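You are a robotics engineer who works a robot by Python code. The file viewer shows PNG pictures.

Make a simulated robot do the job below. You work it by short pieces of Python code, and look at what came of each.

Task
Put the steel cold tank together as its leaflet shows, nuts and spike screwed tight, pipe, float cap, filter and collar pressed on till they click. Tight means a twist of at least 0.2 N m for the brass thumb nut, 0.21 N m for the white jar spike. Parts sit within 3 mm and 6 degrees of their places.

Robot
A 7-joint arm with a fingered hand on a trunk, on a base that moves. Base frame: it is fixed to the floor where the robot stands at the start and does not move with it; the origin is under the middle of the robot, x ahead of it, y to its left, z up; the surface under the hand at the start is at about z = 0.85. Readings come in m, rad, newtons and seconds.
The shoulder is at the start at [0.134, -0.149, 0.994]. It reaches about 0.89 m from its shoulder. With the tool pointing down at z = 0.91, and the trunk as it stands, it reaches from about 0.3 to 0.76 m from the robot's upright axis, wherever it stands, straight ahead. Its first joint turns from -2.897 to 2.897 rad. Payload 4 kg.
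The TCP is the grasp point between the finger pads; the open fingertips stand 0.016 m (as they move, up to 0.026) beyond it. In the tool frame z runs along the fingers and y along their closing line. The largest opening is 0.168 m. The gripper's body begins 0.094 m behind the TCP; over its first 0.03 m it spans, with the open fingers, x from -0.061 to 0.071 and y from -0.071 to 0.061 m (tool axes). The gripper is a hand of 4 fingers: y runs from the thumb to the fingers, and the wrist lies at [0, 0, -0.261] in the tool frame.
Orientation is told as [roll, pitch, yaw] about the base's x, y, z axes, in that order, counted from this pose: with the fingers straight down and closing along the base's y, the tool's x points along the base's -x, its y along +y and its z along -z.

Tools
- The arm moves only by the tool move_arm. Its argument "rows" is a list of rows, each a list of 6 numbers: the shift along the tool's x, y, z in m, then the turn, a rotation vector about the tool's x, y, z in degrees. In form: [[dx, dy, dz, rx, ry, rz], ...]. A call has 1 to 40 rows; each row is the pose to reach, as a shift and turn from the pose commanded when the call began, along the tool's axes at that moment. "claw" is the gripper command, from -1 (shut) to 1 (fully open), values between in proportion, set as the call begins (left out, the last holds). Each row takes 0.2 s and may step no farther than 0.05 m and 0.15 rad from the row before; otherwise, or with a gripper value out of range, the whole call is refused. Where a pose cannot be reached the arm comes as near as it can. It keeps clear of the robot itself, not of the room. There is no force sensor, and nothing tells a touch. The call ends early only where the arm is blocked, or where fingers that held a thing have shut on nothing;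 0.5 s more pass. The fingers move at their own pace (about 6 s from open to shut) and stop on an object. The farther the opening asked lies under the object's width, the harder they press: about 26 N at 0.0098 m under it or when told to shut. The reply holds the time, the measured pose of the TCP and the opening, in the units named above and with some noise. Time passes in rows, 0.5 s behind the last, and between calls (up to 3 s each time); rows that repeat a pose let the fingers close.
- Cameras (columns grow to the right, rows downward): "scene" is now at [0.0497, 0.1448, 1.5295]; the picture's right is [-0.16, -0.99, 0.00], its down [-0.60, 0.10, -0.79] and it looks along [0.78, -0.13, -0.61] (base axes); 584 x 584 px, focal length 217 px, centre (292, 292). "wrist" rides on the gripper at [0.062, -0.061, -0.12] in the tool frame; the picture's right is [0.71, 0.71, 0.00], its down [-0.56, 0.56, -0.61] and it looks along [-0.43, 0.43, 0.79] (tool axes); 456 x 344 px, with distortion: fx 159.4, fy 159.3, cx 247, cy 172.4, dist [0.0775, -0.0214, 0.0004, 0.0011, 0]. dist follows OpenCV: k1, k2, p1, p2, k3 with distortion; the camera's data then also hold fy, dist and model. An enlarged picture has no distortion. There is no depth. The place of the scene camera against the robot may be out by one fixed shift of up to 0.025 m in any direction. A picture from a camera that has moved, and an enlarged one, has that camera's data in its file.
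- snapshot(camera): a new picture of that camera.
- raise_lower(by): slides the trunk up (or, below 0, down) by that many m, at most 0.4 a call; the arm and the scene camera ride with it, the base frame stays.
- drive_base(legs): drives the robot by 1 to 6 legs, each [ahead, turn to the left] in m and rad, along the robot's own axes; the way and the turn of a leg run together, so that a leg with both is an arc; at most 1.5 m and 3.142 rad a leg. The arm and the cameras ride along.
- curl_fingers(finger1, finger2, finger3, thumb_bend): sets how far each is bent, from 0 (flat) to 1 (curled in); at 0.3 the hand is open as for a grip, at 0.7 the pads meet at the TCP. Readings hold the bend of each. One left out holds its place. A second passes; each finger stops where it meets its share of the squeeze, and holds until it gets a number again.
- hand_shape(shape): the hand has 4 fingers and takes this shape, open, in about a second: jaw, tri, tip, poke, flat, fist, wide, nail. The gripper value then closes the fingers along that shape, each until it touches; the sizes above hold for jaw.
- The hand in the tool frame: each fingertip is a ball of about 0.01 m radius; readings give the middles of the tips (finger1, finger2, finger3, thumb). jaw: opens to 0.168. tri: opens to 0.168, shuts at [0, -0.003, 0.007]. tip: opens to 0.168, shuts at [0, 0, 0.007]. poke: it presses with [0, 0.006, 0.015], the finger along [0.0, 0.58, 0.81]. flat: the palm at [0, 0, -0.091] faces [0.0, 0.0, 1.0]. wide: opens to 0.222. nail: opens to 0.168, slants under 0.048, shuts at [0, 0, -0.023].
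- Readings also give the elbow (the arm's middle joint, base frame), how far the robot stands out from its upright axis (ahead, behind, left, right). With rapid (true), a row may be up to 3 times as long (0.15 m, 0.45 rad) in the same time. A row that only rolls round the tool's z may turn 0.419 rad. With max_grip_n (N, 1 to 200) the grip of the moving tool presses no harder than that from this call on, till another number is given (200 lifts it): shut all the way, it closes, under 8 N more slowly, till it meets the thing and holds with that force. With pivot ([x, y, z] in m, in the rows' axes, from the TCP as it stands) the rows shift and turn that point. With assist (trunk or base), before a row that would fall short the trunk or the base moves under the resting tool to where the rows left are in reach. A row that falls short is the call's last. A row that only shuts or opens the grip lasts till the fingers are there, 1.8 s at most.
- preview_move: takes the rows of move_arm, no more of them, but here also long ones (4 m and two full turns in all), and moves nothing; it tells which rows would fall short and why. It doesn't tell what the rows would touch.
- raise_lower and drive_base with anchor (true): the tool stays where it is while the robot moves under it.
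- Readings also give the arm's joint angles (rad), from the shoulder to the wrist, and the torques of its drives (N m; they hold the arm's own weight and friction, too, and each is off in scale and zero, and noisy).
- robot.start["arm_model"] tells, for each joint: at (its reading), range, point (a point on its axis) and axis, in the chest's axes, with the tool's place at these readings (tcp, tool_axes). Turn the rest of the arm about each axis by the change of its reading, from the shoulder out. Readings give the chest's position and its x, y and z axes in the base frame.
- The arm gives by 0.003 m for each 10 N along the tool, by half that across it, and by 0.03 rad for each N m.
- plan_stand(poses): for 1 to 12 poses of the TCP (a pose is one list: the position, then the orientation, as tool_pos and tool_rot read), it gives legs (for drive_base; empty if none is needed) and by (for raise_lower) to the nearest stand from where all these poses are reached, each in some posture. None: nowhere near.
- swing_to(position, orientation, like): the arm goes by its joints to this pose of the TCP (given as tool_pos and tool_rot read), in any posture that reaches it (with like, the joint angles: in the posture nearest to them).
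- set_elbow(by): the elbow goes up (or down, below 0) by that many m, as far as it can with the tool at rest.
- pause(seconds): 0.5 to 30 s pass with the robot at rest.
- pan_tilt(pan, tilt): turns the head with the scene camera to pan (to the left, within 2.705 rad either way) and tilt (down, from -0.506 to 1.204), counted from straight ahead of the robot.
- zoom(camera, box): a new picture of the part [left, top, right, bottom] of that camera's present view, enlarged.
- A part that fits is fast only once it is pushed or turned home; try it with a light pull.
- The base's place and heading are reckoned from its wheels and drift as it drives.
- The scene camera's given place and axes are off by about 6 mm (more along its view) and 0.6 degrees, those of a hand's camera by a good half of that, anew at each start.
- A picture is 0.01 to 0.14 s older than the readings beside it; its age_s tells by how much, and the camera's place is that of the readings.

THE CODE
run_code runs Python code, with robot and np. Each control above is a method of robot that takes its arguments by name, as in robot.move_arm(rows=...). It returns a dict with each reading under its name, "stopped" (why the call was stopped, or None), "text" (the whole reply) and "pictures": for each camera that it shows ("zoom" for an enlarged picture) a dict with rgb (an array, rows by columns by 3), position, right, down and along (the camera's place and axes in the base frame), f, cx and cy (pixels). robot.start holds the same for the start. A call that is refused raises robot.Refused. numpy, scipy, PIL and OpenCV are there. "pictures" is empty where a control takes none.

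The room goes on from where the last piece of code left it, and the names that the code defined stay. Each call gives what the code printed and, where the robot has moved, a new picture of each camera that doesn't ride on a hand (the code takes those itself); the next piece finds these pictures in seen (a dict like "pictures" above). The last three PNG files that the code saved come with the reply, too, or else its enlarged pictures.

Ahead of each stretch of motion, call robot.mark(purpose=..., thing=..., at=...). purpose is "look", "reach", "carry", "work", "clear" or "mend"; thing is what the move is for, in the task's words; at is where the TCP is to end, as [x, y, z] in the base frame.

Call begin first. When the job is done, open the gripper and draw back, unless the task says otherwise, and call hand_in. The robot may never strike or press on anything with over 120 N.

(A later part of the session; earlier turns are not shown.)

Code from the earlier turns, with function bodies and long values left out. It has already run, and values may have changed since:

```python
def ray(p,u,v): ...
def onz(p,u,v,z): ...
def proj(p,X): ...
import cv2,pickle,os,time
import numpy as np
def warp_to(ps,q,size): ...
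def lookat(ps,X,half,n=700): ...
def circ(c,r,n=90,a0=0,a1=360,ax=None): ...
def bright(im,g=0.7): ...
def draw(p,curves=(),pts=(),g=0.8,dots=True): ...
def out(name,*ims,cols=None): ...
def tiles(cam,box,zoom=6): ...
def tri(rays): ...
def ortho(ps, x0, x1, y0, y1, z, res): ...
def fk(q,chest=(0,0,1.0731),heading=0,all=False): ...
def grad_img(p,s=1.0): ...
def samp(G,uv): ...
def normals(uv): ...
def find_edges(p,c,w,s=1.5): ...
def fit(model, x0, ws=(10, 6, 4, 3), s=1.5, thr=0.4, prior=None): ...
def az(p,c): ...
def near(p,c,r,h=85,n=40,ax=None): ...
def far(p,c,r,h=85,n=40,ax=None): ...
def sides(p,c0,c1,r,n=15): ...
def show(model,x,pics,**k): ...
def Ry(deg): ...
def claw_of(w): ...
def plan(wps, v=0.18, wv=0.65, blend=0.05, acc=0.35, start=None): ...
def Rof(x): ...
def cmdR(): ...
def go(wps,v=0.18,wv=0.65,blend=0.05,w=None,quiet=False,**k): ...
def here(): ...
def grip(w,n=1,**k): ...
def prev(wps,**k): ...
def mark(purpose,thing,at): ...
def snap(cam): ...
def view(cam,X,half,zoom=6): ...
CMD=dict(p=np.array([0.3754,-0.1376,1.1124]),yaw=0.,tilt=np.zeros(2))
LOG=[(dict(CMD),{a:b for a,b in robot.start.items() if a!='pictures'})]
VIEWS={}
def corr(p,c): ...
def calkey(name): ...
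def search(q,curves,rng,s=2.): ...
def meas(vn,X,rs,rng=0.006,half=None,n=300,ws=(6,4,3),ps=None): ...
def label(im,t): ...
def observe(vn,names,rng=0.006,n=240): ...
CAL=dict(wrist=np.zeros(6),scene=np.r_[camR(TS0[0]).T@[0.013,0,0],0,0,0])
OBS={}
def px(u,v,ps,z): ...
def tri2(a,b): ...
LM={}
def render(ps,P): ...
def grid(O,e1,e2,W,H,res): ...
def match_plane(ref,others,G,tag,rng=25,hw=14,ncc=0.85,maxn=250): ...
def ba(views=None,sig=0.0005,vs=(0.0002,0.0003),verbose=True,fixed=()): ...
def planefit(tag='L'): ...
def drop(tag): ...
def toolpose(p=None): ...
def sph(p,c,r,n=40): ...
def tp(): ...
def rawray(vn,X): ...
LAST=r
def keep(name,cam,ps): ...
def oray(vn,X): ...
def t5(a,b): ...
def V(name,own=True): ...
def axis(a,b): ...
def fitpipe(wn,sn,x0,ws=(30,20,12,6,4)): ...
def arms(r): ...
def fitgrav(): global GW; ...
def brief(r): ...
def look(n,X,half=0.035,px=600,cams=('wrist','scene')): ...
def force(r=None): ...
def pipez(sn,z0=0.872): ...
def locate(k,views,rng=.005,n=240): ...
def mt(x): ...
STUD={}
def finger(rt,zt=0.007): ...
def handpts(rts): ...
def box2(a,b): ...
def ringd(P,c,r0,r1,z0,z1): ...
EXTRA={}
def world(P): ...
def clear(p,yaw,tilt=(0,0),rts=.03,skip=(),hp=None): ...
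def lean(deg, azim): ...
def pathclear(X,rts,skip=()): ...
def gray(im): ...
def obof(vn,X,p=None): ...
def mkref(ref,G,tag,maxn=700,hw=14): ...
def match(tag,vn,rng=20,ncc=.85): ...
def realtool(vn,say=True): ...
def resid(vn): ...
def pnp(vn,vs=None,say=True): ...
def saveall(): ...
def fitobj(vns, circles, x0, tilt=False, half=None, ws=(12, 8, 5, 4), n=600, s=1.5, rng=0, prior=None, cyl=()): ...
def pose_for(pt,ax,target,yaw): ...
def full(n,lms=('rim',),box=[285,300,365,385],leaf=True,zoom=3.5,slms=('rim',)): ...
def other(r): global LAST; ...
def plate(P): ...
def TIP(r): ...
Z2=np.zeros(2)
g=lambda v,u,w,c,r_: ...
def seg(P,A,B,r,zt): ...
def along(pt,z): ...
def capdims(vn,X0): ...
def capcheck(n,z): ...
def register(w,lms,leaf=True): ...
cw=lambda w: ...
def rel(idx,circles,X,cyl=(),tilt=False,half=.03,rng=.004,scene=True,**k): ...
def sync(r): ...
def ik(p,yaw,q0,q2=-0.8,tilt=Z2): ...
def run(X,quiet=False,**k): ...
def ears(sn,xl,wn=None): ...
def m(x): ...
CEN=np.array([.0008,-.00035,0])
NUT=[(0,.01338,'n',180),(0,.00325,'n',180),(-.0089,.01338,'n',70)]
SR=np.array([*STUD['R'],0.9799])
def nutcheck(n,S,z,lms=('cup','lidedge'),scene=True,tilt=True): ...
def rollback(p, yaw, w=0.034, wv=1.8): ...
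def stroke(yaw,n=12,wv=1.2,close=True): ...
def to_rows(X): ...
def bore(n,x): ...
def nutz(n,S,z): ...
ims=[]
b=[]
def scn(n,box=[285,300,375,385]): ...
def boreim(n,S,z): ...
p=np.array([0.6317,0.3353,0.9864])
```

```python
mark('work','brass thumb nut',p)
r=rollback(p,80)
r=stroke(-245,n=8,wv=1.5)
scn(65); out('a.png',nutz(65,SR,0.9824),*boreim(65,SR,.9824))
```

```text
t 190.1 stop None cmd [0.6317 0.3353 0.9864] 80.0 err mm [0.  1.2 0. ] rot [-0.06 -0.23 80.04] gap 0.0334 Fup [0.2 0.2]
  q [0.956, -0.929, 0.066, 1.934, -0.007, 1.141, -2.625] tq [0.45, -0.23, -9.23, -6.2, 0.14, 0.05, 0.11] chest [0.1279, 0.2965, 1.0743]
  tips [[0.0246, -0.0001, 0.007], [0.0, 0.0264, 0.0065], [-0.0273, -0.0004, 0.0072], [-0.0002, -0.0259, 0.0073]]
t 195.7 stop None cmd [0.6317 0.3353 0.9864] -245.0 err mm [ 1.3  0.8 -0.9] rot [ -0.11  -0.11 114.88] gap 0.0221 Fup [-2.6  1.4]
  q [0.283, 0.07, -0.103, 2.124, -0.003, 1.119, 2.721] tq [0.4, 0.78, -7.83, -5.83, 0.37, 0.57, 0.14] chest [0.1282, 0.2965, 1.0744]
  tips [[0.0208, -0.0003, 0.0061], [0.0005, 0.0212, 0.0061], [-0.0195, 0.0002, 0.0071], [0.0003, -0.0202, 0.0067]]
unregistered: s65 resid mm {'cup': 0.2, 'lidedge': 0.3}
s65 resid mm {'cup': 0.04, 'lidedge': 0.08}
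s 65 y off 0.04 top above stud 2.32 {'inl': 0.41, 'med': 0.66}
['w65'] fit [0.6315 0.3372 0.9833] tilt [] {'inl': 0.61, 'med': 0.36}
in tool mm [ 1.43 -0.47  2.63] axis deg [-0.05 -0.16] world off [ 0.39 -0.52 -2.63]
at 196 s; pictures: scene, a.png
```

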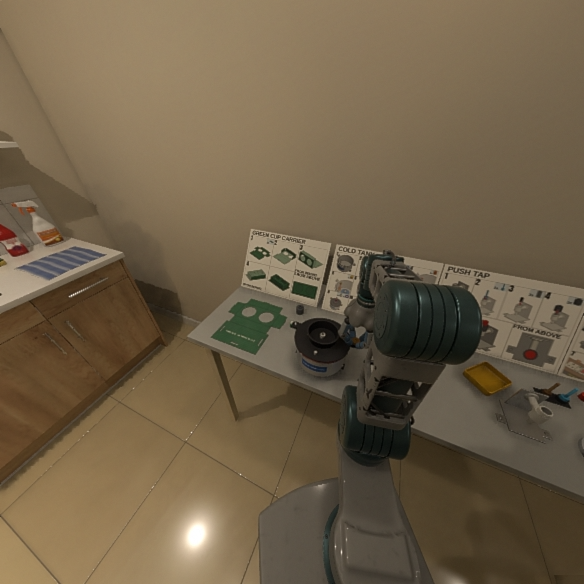

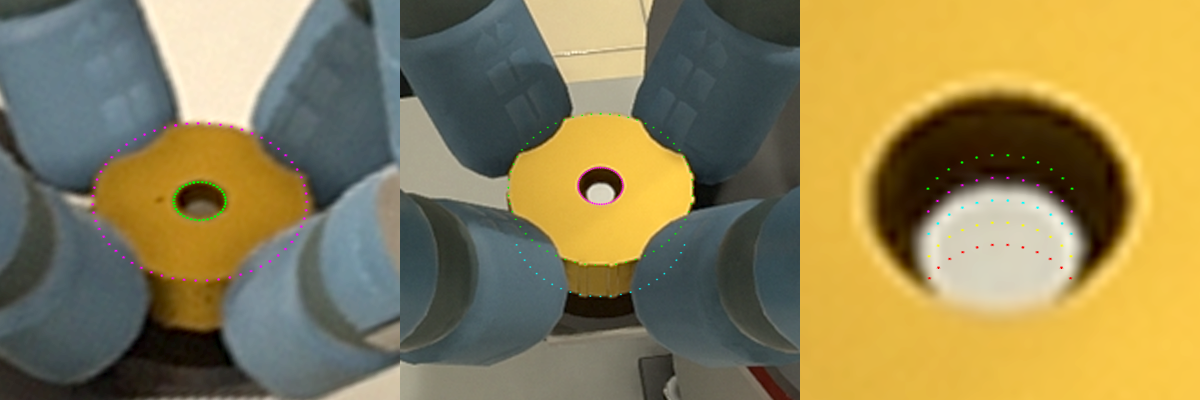

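```python
p=np.array([0.6317,0.3353,0.9859])
mark('work','brass thumb nut',p)
r=rollback(p,80)
r=stroke(-40,n=12,wv=1.5)
def tq7(n=8):
    rs=[robot.zoom(camera='wrist',box=[200,150,276,207]) for i in range(n)]
    return rs
while LAST['joint torques'][6]<0.2 and CMD['yaw']>-215:
    go([(p,CMD['yaw']-25,Z2)],v=.1,wv=1.0)
rs=tq7(3); print([ (k.get('time'),k.get('joint torques')) for k in rs])
scn(66); out('a.png',nutz(66,SR,0.9818),*boreim(66,SR,.9818))
```

```text
t 200.9 stop None cmd [0.6317 0.3353 0.9859] 80.0 err mm [-0.7 -0.5  0.6] rot [-0.06  0.   80.04] gap 0.0335 Fup [ 1.1 -0.3]
  q [0.958, -0.932, 0.066, 1.936, -0.002, 1.14, -2.627] tq [-0.38, 0.54, -8.93, -6.32, 0.01, 0.07, 0.09] chest [0.1279, 0.2963, 1.0744]
  tips [[0.0271, 0.0002, 0.0073], [-0.0008, 0.0271, 0.0058], [-0.0263, -0.0001, 0.0063], [0.0002, -0.0252, 0.0079]]
t 204.2 stop None cmd [0.6317 0.3353 0.9859] -40.0 err mm [ 0.4 -0.4 -1.1] rot [ -0.06   0.29 -40.28] gap 0.0248 Fup [ 0.3 -0. ]
  q [0.764, -0.665, -0.009, 2.026, -0.009, 1.126, -0.593] tq [1.19, 1.52, -8.2, -6.22, 0.6, 0.12, 0.18] chest [0.1277, 0.2967, 1.0744]
  tips [[0.0212, -0.0003, 0.0058], [-0.0005, 0.0204, 0.006], [-0.0202, 0.0, 0.005], [-0.0001, -0.0204, 0.0061]]
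t 205.5 stop None cmd [0.6317 0.3353 0.9859] -65.0 err mm [ 0.8 -0.6 -1. ] rot [  0.11   0.23 -64.86] gap 0.0246 Fup [-0.7 -1.3]
  q [0.738, -0.627, -0.021, 2.04, -0.007, 1.122, -0.178] tq [1.51, 0.97, -8.36, -6.56, 0.57, -0.03, 0.11] chest [0.1278, 0.2966, 1.0745]
t 206.8 stop None cmd [0.6317 0.3353 0.9859] -90.0 err mm [ 0.4 -0.7 -0.8] rot [  0.17   0.11 -90.07] gap 0.0245 Fup [-1.3  3.4]
  q [0.674, -0.539, -0.051, 2.07, 0.0, 1.117, 0.23] tq [1.33, 0.65, -8.14, -5.28, 0.46, 1.19, 0.19] chest [0.1283, 0.2966, 1.0744]
t 208.1 stop None cmd [0.6317 0.3353 0.9859] -115.0 err mm [ 0.7 -0.8 -1. ] rot [   0.17    0.23 -115.11] gap 0.0243 Fup [-2.1  1.5]
  q [0.609, -0.438, -0.066, 2.089, -0.005, 1.115, 0.639] tq [0.4, 0.26, -8.18, -5.8, 0.35, 0.79, 0.16] chest [0.1282, 0.2964, 1.0745]
t 209.4 stop None cmd [0.6317 0.3353 0.9859] -140.0 err mm [ 0.8  0.6 -0.8] rot [   0.06    0.4  -140.15] gap 0.0254 Fup [-2.3  3.1]
  q [0.571, -0.379, -0.08, 2.105, -0.005, 1.112, 1.052] tq [0.53, 0.34, -8.03, -5.34, 0.21, 1.25, 0.17] chest [0.1289, 0.2959, 1.0745]
t 210.7 stop None cmd [0.6317 0.3353 0.9859] -165.0 err mm [ 0.8  0.5 -1. ] rot [   0.      0.   -164.84] gap 0.0255 Fup [-0.4  2.9]
  q [0.499, -0.271, -0.087, 2.112, -0.005, 1.117, 1.445] tq [-0.67, -0.46, -7.39, -5.4, 0.0, 0.84, 0.25] chest [0.1285, 0.2957, 1.0745]
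[(None, None), (None, None), (None, None)]
unregistered: s66 resid mm {'cup': 0.24, 'lidedge': 0.23}
s66 resid mm {'cup': 0.06, 'lidedge': 0.06}
s 66 y off -0.04 top above stud 1.33 {'inl': 0.42, 'med': 0.64}
['w66'] fit [0.6315 0.3399 0.9828] tilt [] {'inl': 0.47, 'med': 0.48}
in tool mm [ 1.36 -1.24  2.56] axis deg [ 0.02 -0.15] world off [ 0.31  1.01 -2.56]
at 211 s; pictures: scene, a.png
```

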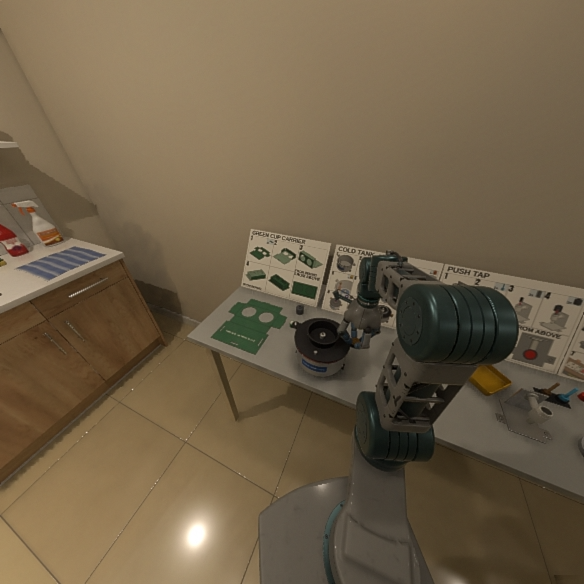

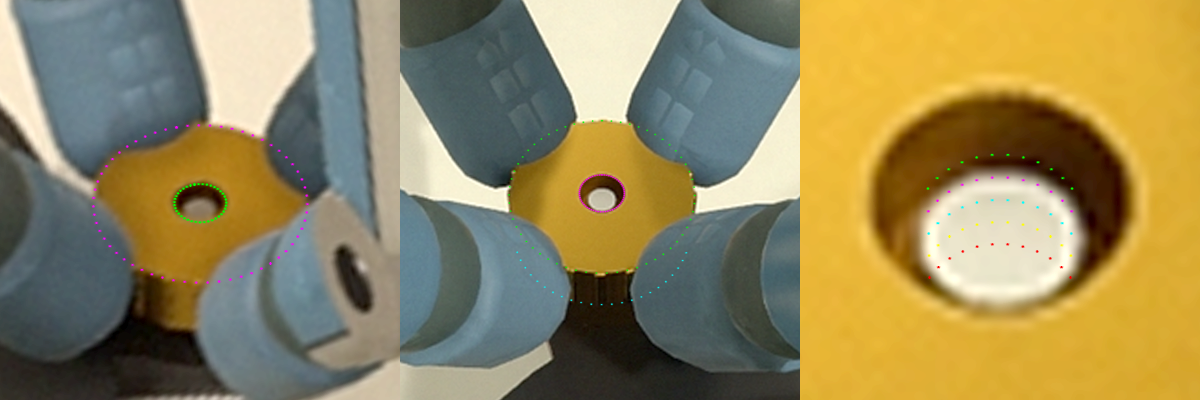

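```python
mark('work','brass thumb nut',p)
for i in range(3):
    go([(p,CMD['yaw']-10,Z2)],v=.1,wv=0.6,claw=-1,max_grip_n=22)
    if LAST['joint torques'][6]>=0.42: break
print(LAST['fingertips'])
scn(67); out('a.png',nutz(67,SR,0.9815),*boreim(67,SR,.9815))
```

```text
t 211.8 stop None cmd [0.6317 0.3353 0.9859] -175.0 err mm [ 0.8  0.4 -1. ] rot [  -0.11    0.17 -174.81] gap 0.0252 Fup [-1.8  1.7]
  q [0.471, -0.225, -0.096, 2.121, -0.002, 1.112, 1.602] tq [-0.56, -0.26, -7.67, -5.74, 0.05, 0.86, 0.36] chest [0.1287, 0.2957, 1.0745]
t 212.9 stop None cmd [0.6317 0.3353 0.9859] -185.0 err mm [ 0.7  0.4 -1.1] rot [  0.     0.11 175.15] gap 0.0251 Fup [-0.8  1.5]
  q [0.44, -0.182, -0.098, 2.122, 0.002, 1.114, 1.759] tq [-0.83, 0.05, -7.37, -5.78, 0.07, 0.95, 0.5] chest [0.1287, 0.2957, 1.0745]
[[0.0186, 0.0001, 0.006], [-0.0007, 0.0188, 0.0056], [-0.0193, -0.0002, 0.0055], [0.0001, -0.0203, 0.0048]]
unregistered: s67 resid mm {'cup': 0.38, 'lidedge': 0.37}
s67 resid mm {'cup': 0.06, 'lidedge': 0.05}
s 67 y off 0.04 top above stud 1.19 {'inl': 0.1, 'med': 0.54}
['w67'] fit [0.632  0.3395 0.9831] tilt [] {'inl': 0.49, 'med': 0.39}
in tool mm [ 1.39 -1.36  2.29] axis deg [ 0.13 -0.08] world off [ 0.68  0.95 -2.28]
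at 213 s; pictures: scene, a.png
```

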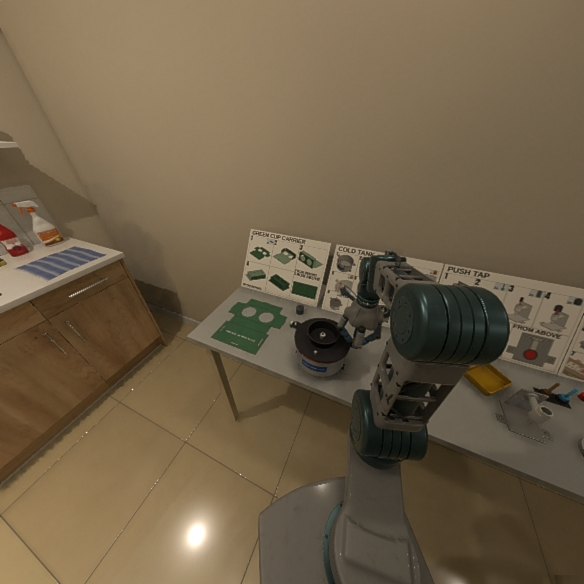

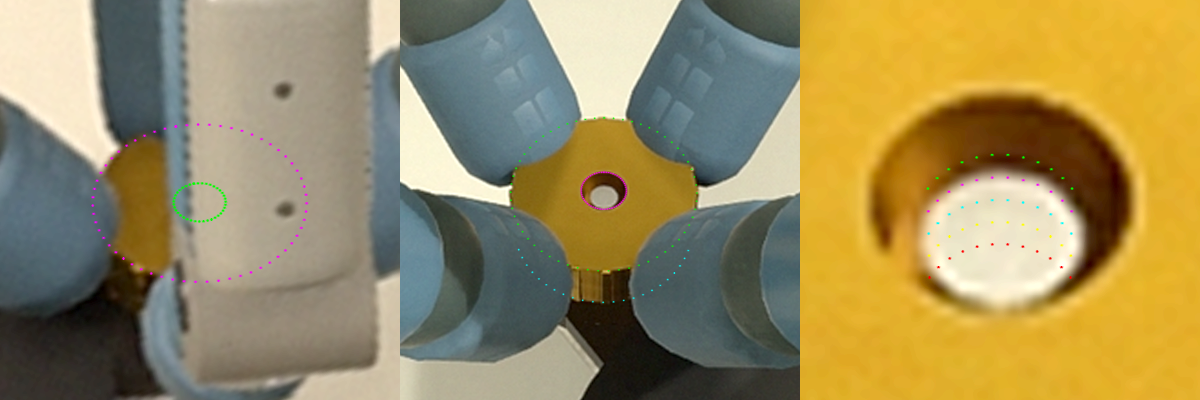

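```python
Xc=np.array([0.745,0.07,0.865])
keep('s68','scene',view('scene',Xc,0.09)); CAL[('view','s68')]=CAL[('view','s67')]
ims=[label(bright(lookat(V('s68'),Xc,.09,600)['rgb']),'s68')]
good=[]
for vn in VIEWS:
    try:
        q=lookat(V(vn),[0.742,0.05,0.87],.03,40)
        if (q['rgb'].sum(2)>0).mean()>.95: good.append((vn,VIEWS[vn].get('stand'),np.round(q['position'],3),('view',vn) in CAL))
    except Exception as e: pass
for g in good: print(g)
out('a.png',*ims)
for c,r in LOG:
    if 138<r['time']<150: print(np.round(c['p'],4),c['yaw'],r['time'],r['tool_pos'],r['finger_gap'],r['joint angles'])
print({k:LM[k] for k in LM if len(LM[k][1])})
```

```text
('s0', None, array([0.056, 0.151, 1.528]), True)
('w0', None, array([ 0.311, -0.189,  1.231]), True)
('w1', None, array([ 0.524, -0.423,  1.074]), True)
('s1', None, array([0.056, 0.151, 1.528]), True)
('w2', None, array([ 0.5  , -0.396,  1.053]), True)
('w3', None, array([ 0.499, -0.393,  1.023]), True)
('s5', 1, array([0.137, 0.452, 1.529]), True)
('s6', 1, array([0.137, 0.452, 1.529]), True)
('s11', 1, array([0.137, 0.452, 1.528]), True)
('s18', 1, array([0.137, 0.452, 1.529]), True)
('w19', 1, array([ 0.409, -0.131,  1.041]), True)
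('w25', 1, array([ 0.604, -0.283,  1.036]), True)
('w26', 1, array([ 0.606, -0.283,  0.993]), True)
('s50', 1, array([0.137, 0.452, 1.529]), True)
('w54', 1, array([0.662, 0.082, 1.032]), True)
('s54', 1, array([0.138, 0.452, 1.53 ]), True)
('s55', 1, array([0.138, 0.452, 1.53 ]), True)
('s56', 1, array([0.138, 0.452, 1.53 ]), True)
('w60', 1, array([0.622, 0.424, 1.107]), True)
('s68', 1, array([0.138, 0.452, 1.53 ]), True)
[0.6353 0.4435 1.0051] 54.6 138.8 [0.6359, 0.444, 1.0066] 0.0963 [0.707, -0.892, 0.112, 1.81, -0.002, 1.22, -1.97]
[0.6353 0.4435 0.9914] 54.6 140.1 [0.6344, 0.4424, 0.9942] 0.0957 [0.712, -0.895, 0.124, 1.84, -0.003, 1.176, -1.97]
[0.6353 0.4435 0.9934] 54.6 141.1 [0.637, 0.4432, 0.9915] 0.1237 [0.71, -0.895, 0.127, 1.838, -0.002, 1.175, -1.972]
[0.6353 0.4435 1.0254] 54.6 142.2 [0.6363, 0.4432, 1.0256] 0.1235 [0.695, -0.871, 0.091, 1.763, -0.003, 1.285, -1.977]
[0.7261 0.1429 0.9113] 0.0 146.0 [0.727, 0.1402, 0.9103] 0.0414 [1.018, -0.468, 0.487, 1.628, -0.002, 1.026, -1.754]
[0.7264 0.1462 0.8688] 0.0 147.5 [0.7263, 0.1455, 0.8686] 0.0362 [1.016, -0.475, 0.555, 1.681, -0.002, 0.906, -1.744]
[0.7269 0.1459 0.8678] 0.0 149.0 [0.7281, 0.1452, 0.8678] 0.023 [1.014, -0.475, 0.559, 1.681, -0.002, 0.902, -1.744]
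{'float': (array([ 0.4747, -0.0739,  0.881 ]), [0.011, 0.0044]), 'nut1': (array([0.7241, 0.1479, 0.8656]), [0.0028]), 'nut2': (array([0.7615, 0.111 , 0.8658]), [0.0028]), 'washer': (array([0.675 , 0.0448, 0.8566]), [0.0165, 0.0085]), 'earR': (array([0.565 , 0.0575, 0.8555]), [0.015, 0.004]), 'earL': (array([0.6092, 0.2629, 0.8558]), [0.015, 0.004]), 'lidstub': (array([0.6333, 0.4444, 0.9839]), [0.0046]), 'cup': (array([0.6333, 0.4444, 0.9975]), [0.0526, 0.0484]), 'scr1': (array([ 0.5326, -0.0948,  0.8577]), [0.0045]), 'scr2': (array([ 0.5102, -0.1945,  0.8591]), [0.0045]), 'collar': (array([ 0.4703, -0.312 ,  0.862 ]), [0.057, 0.048]), 'teal': (array([ 0.6287, -0.306 ,  0.9207]), [0.003]), 'pipetop': (array([ 0.5581, -0.3324,  0.9135]), [0.006]), 'stub': (array([0.6333, 0.4446, 0.8854]), [0.005]), 'rod': (array([0.6453, 0.4998, 0.9422]), [0.0022]), 'filter': (array([0.7725, 0.574 , 0.8737]), [0.011, 0.009]), 'rim': (array([0.6334, 0.4446, 0.9616]), [0.0815]), 'p5top': (array([0.5843, 0.4776, 1.08  ]), [0.006]), 'p6top': (array([0.6329, 0.4452, 0.9615]), [0.006]), 'blue': (array([0.549 , 0.3363, 0.8674]), [0.0139, 0.0093]), 'studR': (array([0.6226, 0.3402, 0.9637]), [0.0078]), 'studL': (array([0.6376, 0.5464, 0.9727]), [0.0078]), 'tap': (array([ 0.5212, -0.1445,  0.9467]), [0.0125, 0.0095]), 'pipe': (array([0.6333, 0.4446, 0.9331]), [0.006]), 'brown': (array([ 0.6378, -0.2653,  0.9203]), [0.003]), 'captop': (array([ 0.6306, -0.2008,  0.8658]), [0.0057]), 'ycap': (array([0.6453, 0.4996, 0.9476]), [0.0059]), 'disc': (array([0.6333, 0.4446, 0.9078]), [0.0357]), 'cup_old': (array([0.5677, 0.1643, 0.8855]), [0.0526, 0.0484]), 'lidstub_old': (array([0.5678, 0.1643, 0.8718]), [0.0046]), 'earL_old': (array([0.6092, 0.2629, 0.8558]), [0.015, 0.004]), 'earR_old': (array([0.565 , 0.0575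, 0.8555]), [0.015, 0.004]), 'float_old': (array([ 0.4747, -0.0739,  0.881 ]), [0.011, 0.0044]), 'blue_old': (array([0.549 , 0.3363, 0.8674]), [0.0139, 0.0093]), 'captop_old': (array([ 0.6306, -0.2008,  0.8658]), [0.0057]), 'pipe_old': (array([0.6333, 0.4446, 0.9331]), [0.006]), 'ycap_old': (array([0.6453, 0.4996, 0.9476]), [0.0059]), 'disc_old': (array([0.6333, 0.4446, 0.9078]), [0.0357]), 'rod_old': (array([0.6453, 0.4998, 0.9422]), [0.0022]), 'lidedge': (array([0.6333, 0.4444, 0.9676]), [0.0941])}
at 213 s; pictures: a.png
```

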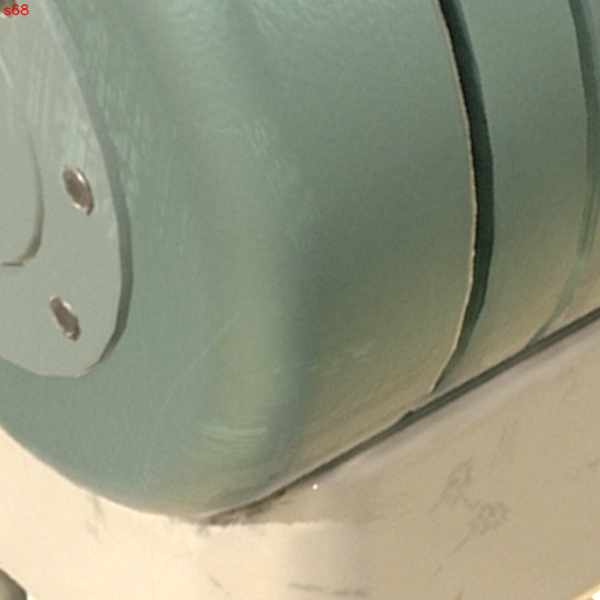

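```python
ims=[label(bright(lookat(V(v),Xc,.09,600)['rgb']),v) for v in ('s0','s6','w54','s54','w25','w60')]
out('a.png',*ims,cols=3)
```

```text
at 213 s; pictures: a.png
```

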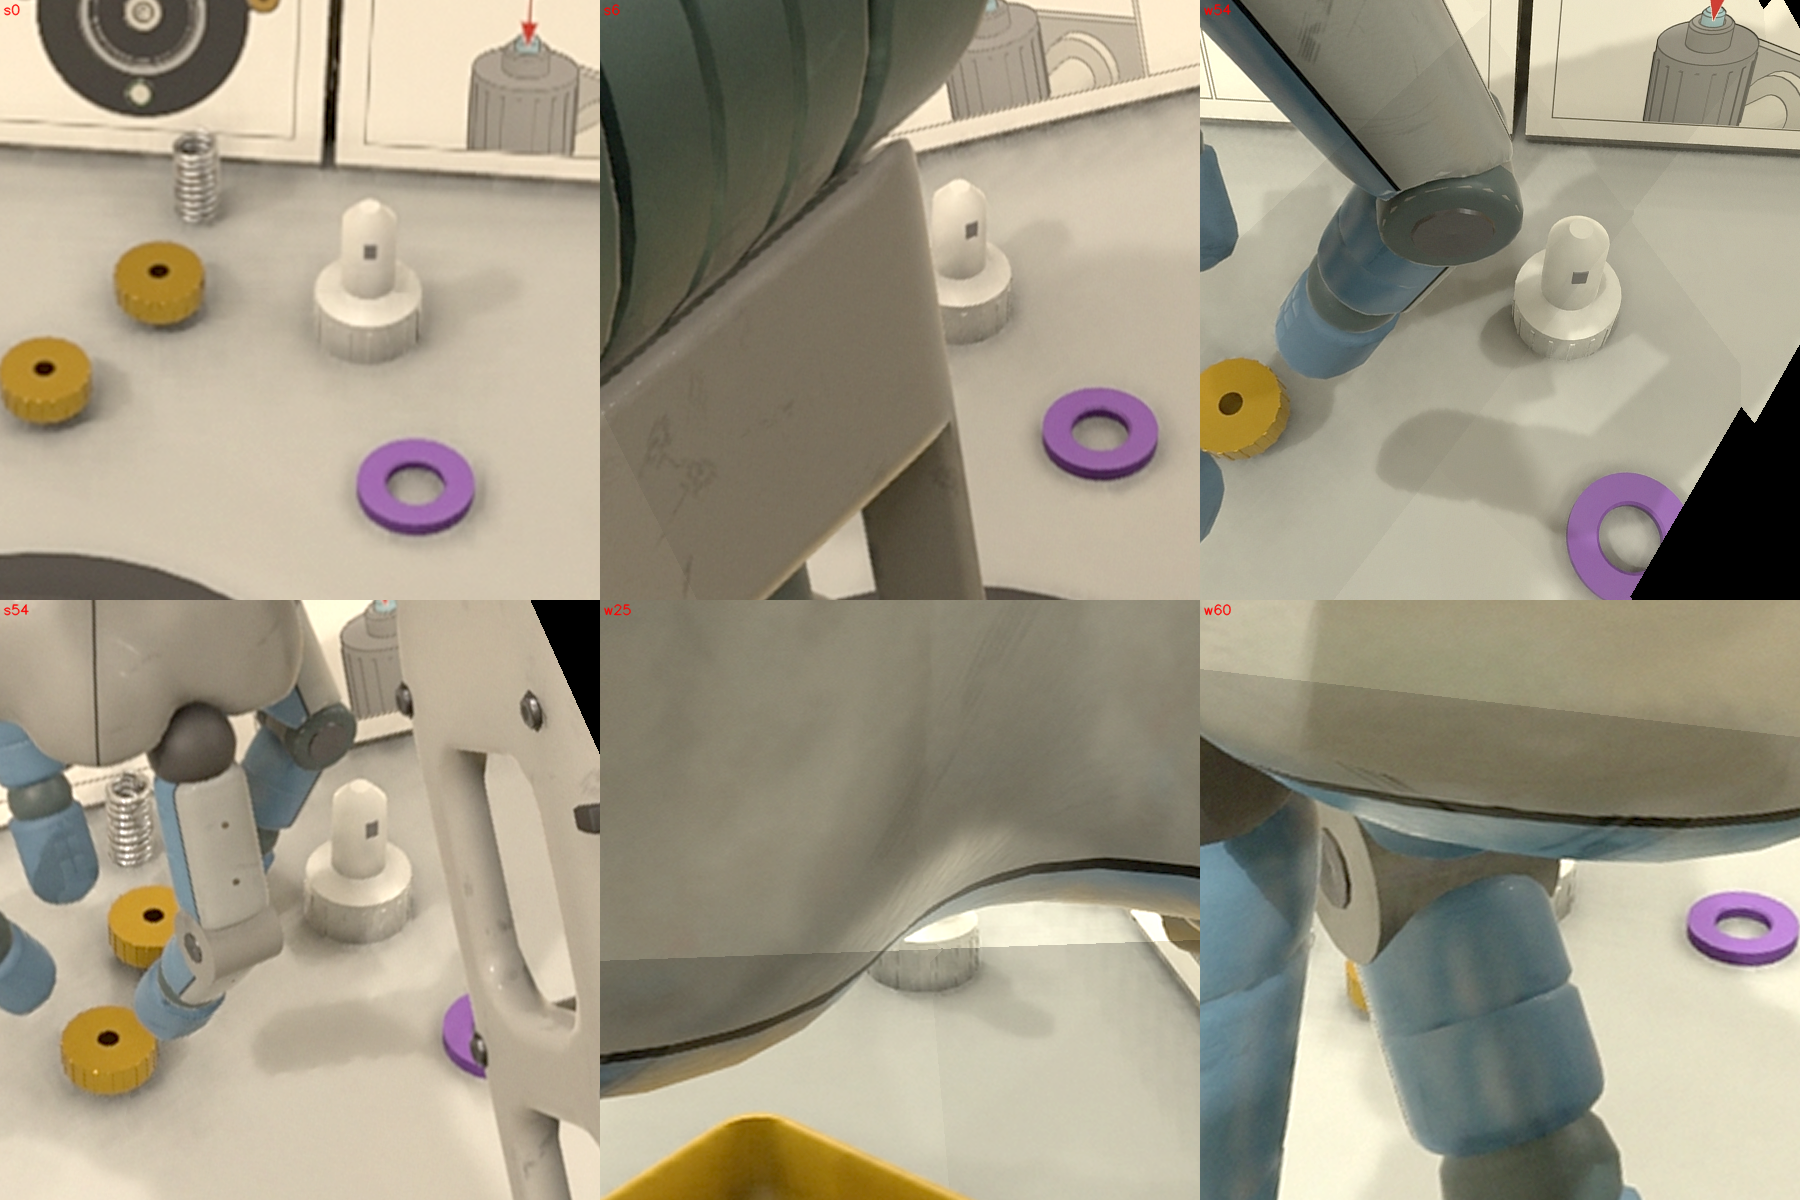

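```python
Q={v:lookat(V(v),Xc,.09,600) for v in ('s0','s6','w54','s54')}
print('spike tip',tri([ray(Q['s0'],369,203),ray(Q['w54'],1579-1200,230),ray(Q['s54'],359,783-600)]))
print('spring top',tri([ray(Q['s0'],196,145),ray(Q['s54'],130,790-600)]), 'bottom',onz(Q['s0'],197,208,.852),onz(Q['s54'],132,852-600,.852))
S0=np.array([0.742,0.05,0.87])
qs=[lookat(V(v),S0+[0,0,.005],.032,600) for v in ('s0','s54','w54')]
def m(x):
    c=np.r_[x[:2],0]; L=[]
    for q in qs:
        L+=[(q,near(q,c+[0,0,x[2]],x[3],150,60)),(q,near(q,c+[0,0,x[4]],x[3],70,30))]+[(q,s) for s in sides(q,c+[0,0,.874],c+[0,0,.888],x[5])]
    return L
x,i=fit(m,[0.7435,0.050,0.866,0.016,0.852,0.008],ws=(20,12,8,5,4)); print(x,i)
out('a.png',*show(m,x,qs))
```

```text
spike tip (array([0.7424, 0.0506, 0.9041]), [0.0006463771811619525, 0.0006495230557091092, 0.0004846129298337108])
spring top (array([0.8015, 0.0958, 0.8797]), [0.000512647443777553, 0.0005126474437774239]) bottom [0.804  0.0958 0.852 ] [0.8032 0.0951 0.852 ]
[0.7436 0.0498 0.8681 0.0158 0.8523 0.0082] {'inl': 0.56, 'med': 0.68}
at 213 s; pictures: a.png
```

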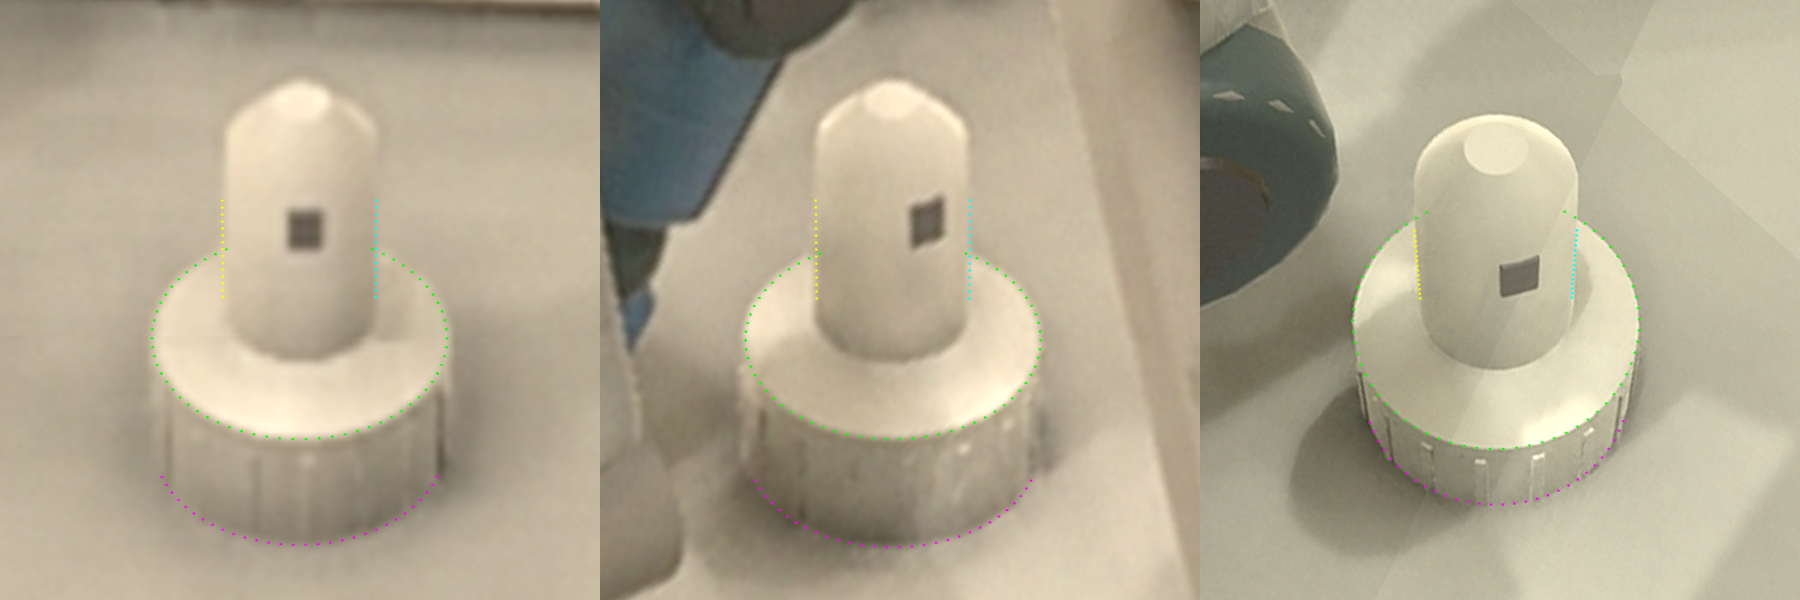

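```python
SPK=np.array([0.7436,0.0498]); SPR=np.array([0.8035,0.0955])
EXTRA.pop('nut1',None)
EXTRA['spike']=lambda P:np.minimum(ringd(P,SPK,-1,.0168,.85,.87),ringd(P,SPK,-1,.0083,.85,.903))
EXTRA['spring']=lambda P:ringd(P,SPR,-1,.0075,.85,.88)
EXTRA['nutR']=lambda P:ringd(P,STUD['R'],-1,.0137,.9676,.9816)
N2=LM['nut2'][0].copy()
for y in(-80,-70,-63,-55): print(y,clear(N2+[0,0,.003],y,rts=.031,skip=('nut2',)))
p0=CMD['p'].copy(); pre=np.array([0.7635,0.1065,0.905])
X=np.vstack([here(),plan([(np.r_[p0[:2],1.025],-180,Z2),([0.70,0.22,1.02],-120,Z2),(pre+[0,0,.04],-68,Z2),(pre,-63,Z2)],v=.16,wv=.7,blend=.02)])
print(len(X),pathclear(X,.027,skip=('lid','studR')))
mark('clear','brass thumb nut',np.r_[p0[:2],1.025])
r=run(X[:1],claw=cw(0.035),max_grip_n=200); print(r['fingertips'])
mark('reach','brass thumb nut',pre)
r=run(X[1:])
```

```text
-80 (4.9, 'spring', 'dist1')
-70 (11.6, 'spring', 'dist1')
-63 (13.0, 'spring', 'dist2')
-55 (7.9, 'spring', 'dist2')
20 (2.9, 'cup', 'dist3', [0.632, 0.335, 0.986])
t 214.2 stop None cmd [0.6317 0.3353 0.9859] -185.0 err mm [-0.3  0.7  1.7] rot [ -0.06   0.   174.92] gap 0.0341 Fup [ 0.7 -0. ]
  q [0.438, -0.18, -0.099, 2.119, 0.002, 1.121, 1.765] tq [-0.04, -0.11, -6.95, -6.22, 0.06, 0.0, 0.11] chest [0.1285, 0.2978, 1.0753]
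[[0.0255, 0.0, 0.0058], [0.0007, 0.0259, 0.007], [-0.0254, -0.0005, 0.0071], [0.0002, -0.0251, 0.0059]]
t 218.5 stop None cmd [0.7635 0.1065 0.905 ] -63.0 err mm [-0.4  0.8 -1. ] rot [  0.11   0.11 -62.97] gap 0.0347 Fup [-0.2  1.1]
  q [0.97, -0.349, 0.646, 1.395, -0.003, 1.101, -0.726] tq [0.19, -0.13, -15.82, -5.86, -0.03, -0.03, 0.16] chest [0.1284, 0.2975, 1.0752]
at 218 s; pictures: scene
```

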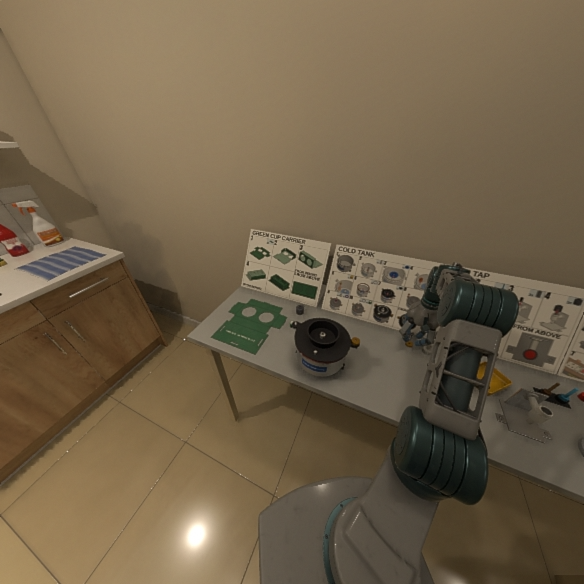

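```python
keep('w69','wrist',tiles('wrist',[0,0,456,344],3.5))
BIAS=np.array([-.002,.0045,-.0007])
LM['spikebase']=(np.r_[SPK,.8681],[.0158])
ims=register('w69',('nut2','washer','spikebase'))
x,i1=fitobj(['w69'],NUT,N2,half=.035); P,R=realtool('w69'); print('world off',np.round((x[:3]-P-R@CEN)*1e3,2))
i2=look(69,N2,.045,cams=('scene',))
out('a.png',i1[0],i2[0],bright(lookat(V('w69'),Xc,.09,600)['rgb']))
out('b.png',*ims)
```

```text
leaflet 13
w69 resid mm {'nut2': 0.59, 'washer': 0.23, 'spikebase': 1.15}
w69 real [0.761  0.1098 0.9048] real-cmd [-2.49  3.25 -0.18] real-read [-2.09  2.45  0.82] rot err deg [0.22 0.17 0.06]
['w69'] fit [0.7616 0.111  0.8659] tilt [] {'inl': 0.78, 'med': 0.34}
w69 real [0.761  0.1098 0.9048] real-cmd [-2.49  3.25 -0.18] real-read [-2.09  2.45  0.82] rot err deg [0.22 0.17 0.06]
world off [  1.25   0.7  -38.93]
at 218 s; pictures: a.png, b.png
```

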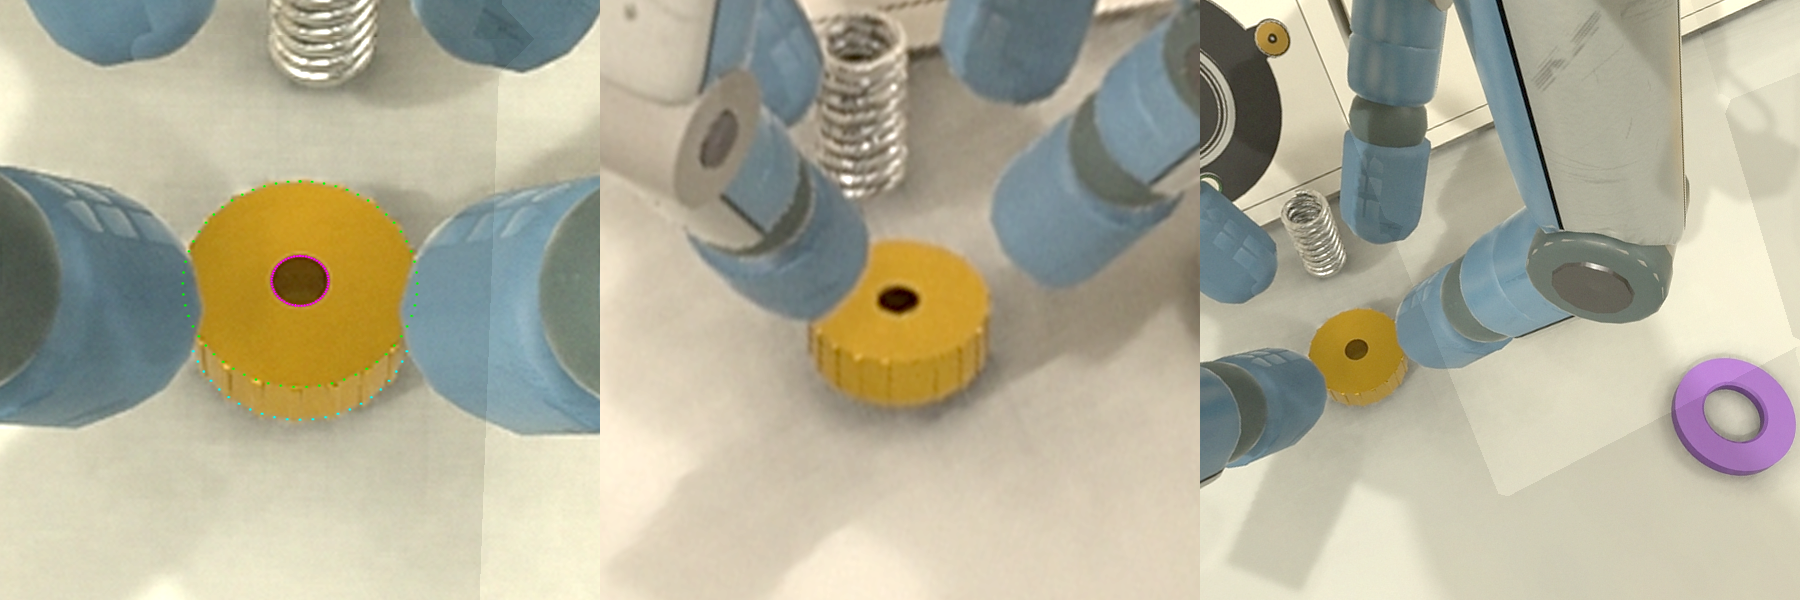

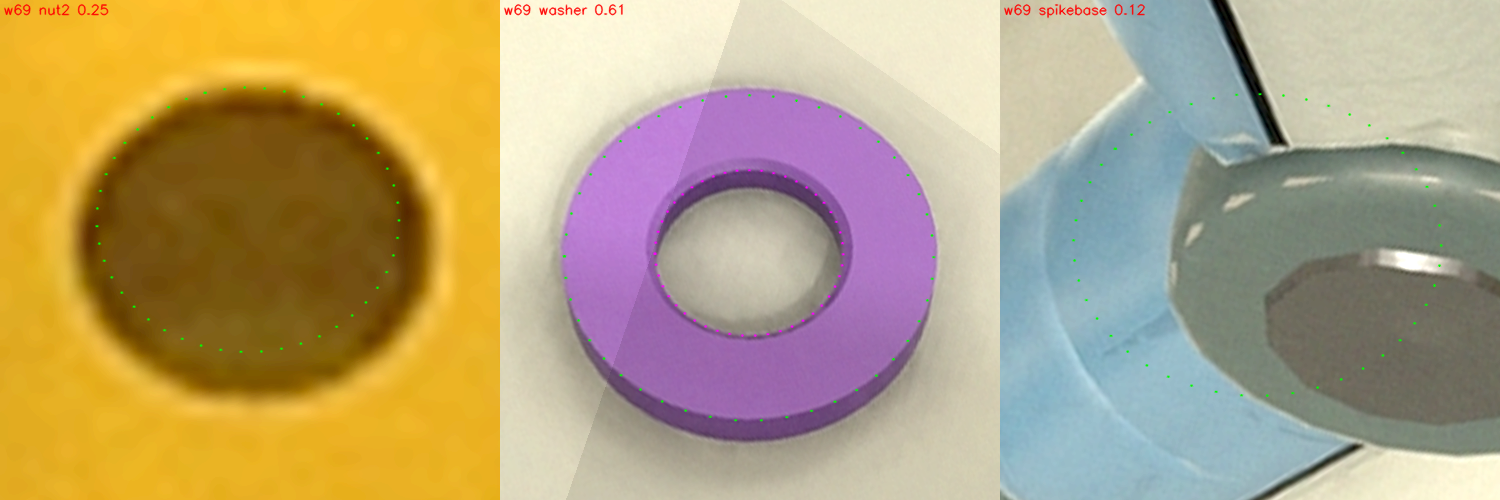

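```python
OBS.pop(('w69','spikebase'),None)
g=CMD['p']+[0.001,0.0006,-0.0362]
mark('reach','brass thumb nut',g)
r=go([(g,-63,Z2)],v=.08)
BIAS=np.array([-.0025,.0033,-.0002])
pt,ax,x,ims=rel(70,NUT,N2); out('a.png',*ims)
```

```text
t 219.6 stop None cmd [0.7645 0.1071 0.8688] -63.0 err mm [-0.3  1.1  0.3] rot [  0.11   0.11 -62.97] gap 0.0347 Fup [-0.2  1. ]
  q [0.97, -0.351, 0.7, 1.433, -0.003, 1.007, -0.724] tq [0.05, -0.2, -16.13, -5.68, 0.08, 0.03, 0.15] chest [0.1286, 0.2977, 1.0753]
['w70'] fit [0.7623 0.1108 0.8653] tilt [] {'inl': 0.81, 'med': 0.23}
in tool mm [0.24 0.48 3.35] axis deg [ 0.2  -0.03] world off [ 0.99 -0.11 -3.35]
at 220 s; pictures: scene, a.png
```

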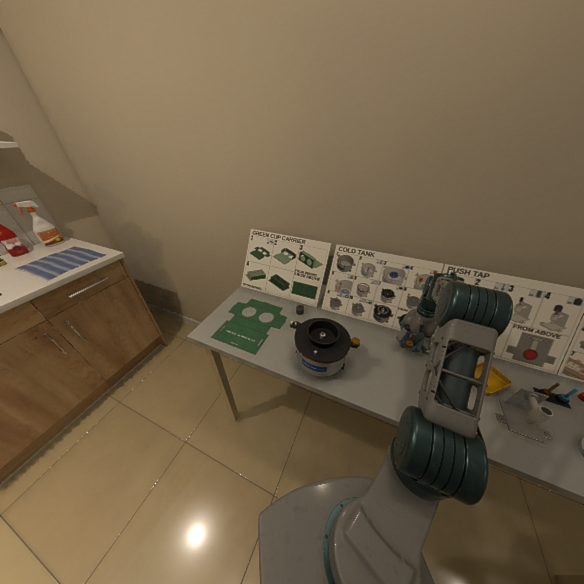

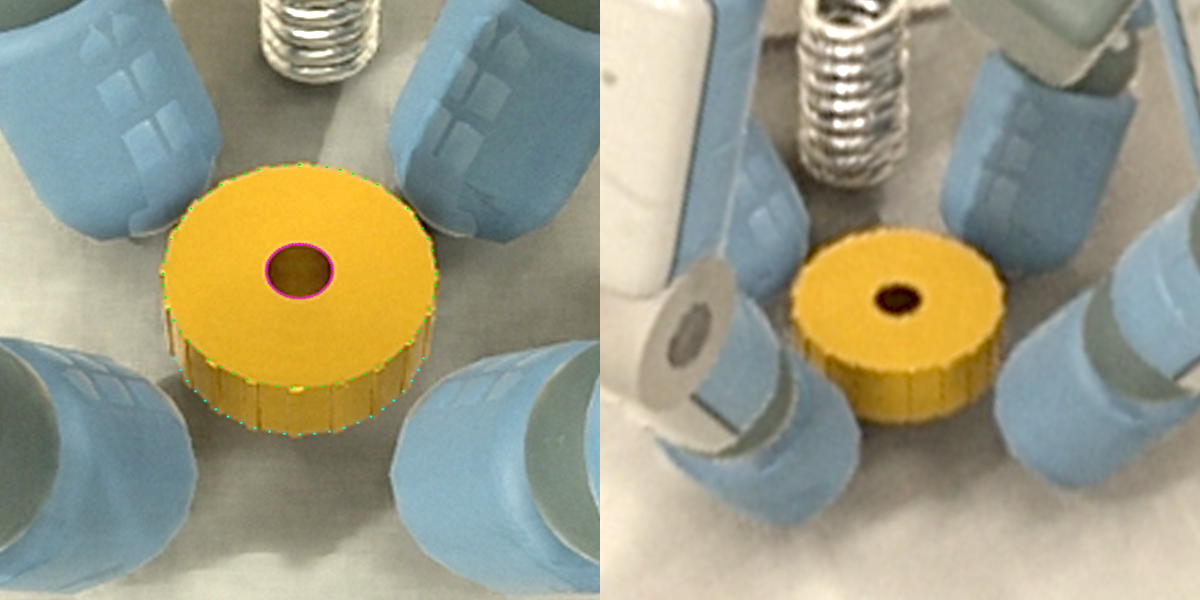

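```python
g2=CMD['p']+[0.0005,0,-0.001]
mark('reach','brass thumb nut',g2)
r=run(np.array([np.r_[g2,np.radians(-63),0,0]]*6),claw=-1,max_grip_n=6); print(r['fingertips'])
pt,ax,x,ims=rel(71,NUT,N2,tilt=True); out('a.png',*ims)
SL=np.r_[STUD['L'],0.9799]
preL=np.array([SL[0]+.0015,SL[1]-.0018,1.003])
X=plan([(np.r_[CMD['p'][:2],0.93],-58,Z2),([0.745,0.29,1.035],-10,Z2),([0.715,0.48,1.04],40,Z2),(preL+[0,0,.03],55,Z2),(preL,55,Z2)],v=.18,wv=.7,blend=.04)
print(len(X),pathclear(X,.021,skip=('nut2',)))
prev([(np.r_[CMD['p'][:2],0.93],-58,Z2),([0.745,0.29,1.035],-10,Z2),([0.715,0.48,1.04],40,Z2),(preL+[0,0,.03],55,Z2),(preL,55,Z2),(preL-[0,0,.018],55,Z2),(preL-[0,0,.018],-225,Z2)])
```

```text
t 220.8 stop None cmd [0.765  0.1071 0.8678] -63.0 err mm [-1.1  0.1  0.9] rot [  0.11   0.   -62.97] gap 0.0231 Fup [ 0.1 -0. ]
  q [0.972, -0.349, 0.703, 1.429, -0.003, 1.007, -0.726] tq [-0.11, -0.1, -16.01, -5.94, 0.1, 0.05, 0.13] chest [0.1286, 0.2977, 1.0752]
[[0.0209, -0.0004, 0.0061], [0.0, 0.0204, 0.007], [-0.0193, 0.0003, 0.007], [-0.0001, -0.0208, 0.0055]]
['w71'] fit [0.7616 0.1116 0.865 ] tilt [0.47 0.49] {'inl': 0.62, 'med': 0.21}
in tool mm [ 1.47 -0.24  2.65] axis deg [0.29 0.69] world off [-0.2   0.65 -2.65]
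19 (12.0, 'spring', 'dist2', [0.765, 0.107, 0.875])
every row is in reach
fingertips at the last pose, as now bent (base frame): [[0.69, 0.527, 0.979], [0.661, 0.527, 0.978], [0.662, 0.556, 0.978], [0.69, 0.556, 0.979]]
at 221 s; pictures: scene, a.png
```

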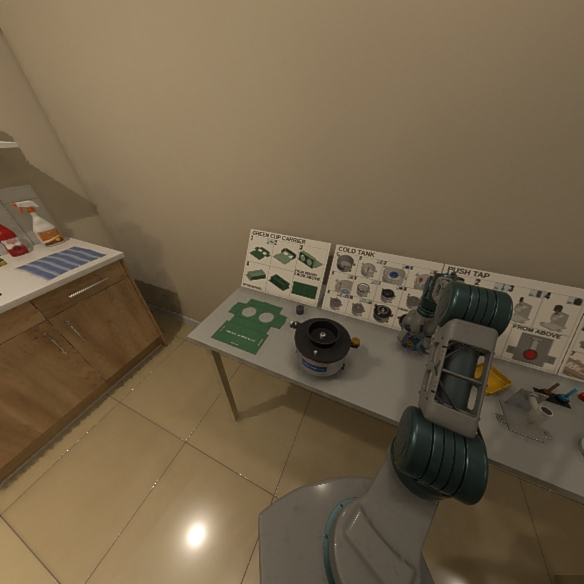

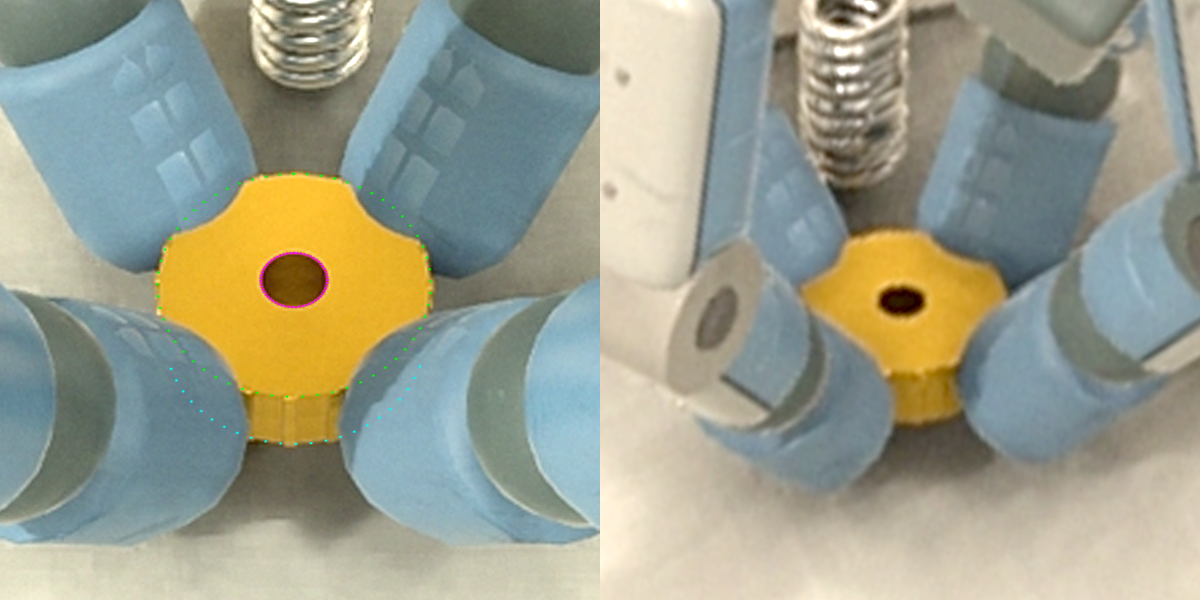

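```python
EXTRA.pop('nut2',None)
mark('carry','brass thumb nut',preL)
r=run(X)
BIAS=np.array([-.001,.0023,-.0007])
x=nutcheck(72,SL,0.9998)
out('b.png',*[bright(lookat(V(v),SL+[0,0,.008],.03,600)['rgb']) for v in('w72','s72')])
```

```text
t 225.1 stop None cmd [0.6763 0.5416 1.003 ] 55.0 err mm [-0.2  0.2 -0.8] rot [ 0.29 -0.11 54.72] gap 0.0231 Fup [-0.1  0.1]
  q [0.639, -0.946, 0.421, 1.4, -0.021, 1.319, -1.833] tq [0.28, -0.34, -13.76, -6.47, -0.02, -0.06, 0.17] chest [0.1286, 0.2978, 1.0748]
leaflet 13
w72 resid mm {'cup': 0.06, 'lidedge': 0.05}
w72 real [0.6744 0.5425 1.0023] real-cmd [-1.89  0.93 -0.7 ] real-read [-1.66  0.71  0.1 ] rot err deg [ 0.14  0.18 -0.21]
s72 resid mm {'cup': 0.04, 'lidedge': 0.04}
['w72'] fit [0.6737 0.5417 0.9989] tilt [ 1.63 -0.05] {'inl': 0.49, 'med': 0.83}
wrist only: off [-1.15 -1.72 19.03] in tool [1.13 0.12 3.37]
['w72', 's72'] fit [0.6736 0.5421 0.9982] tilt [ 1.65 -0.55] {'inl': 0.38, 'med': 0.97}
both: off [-1.24 -1.26 18.34] in tool [0.81 0.45 4.06]
at 225 s; pictures: scene, a.png, b.png
```

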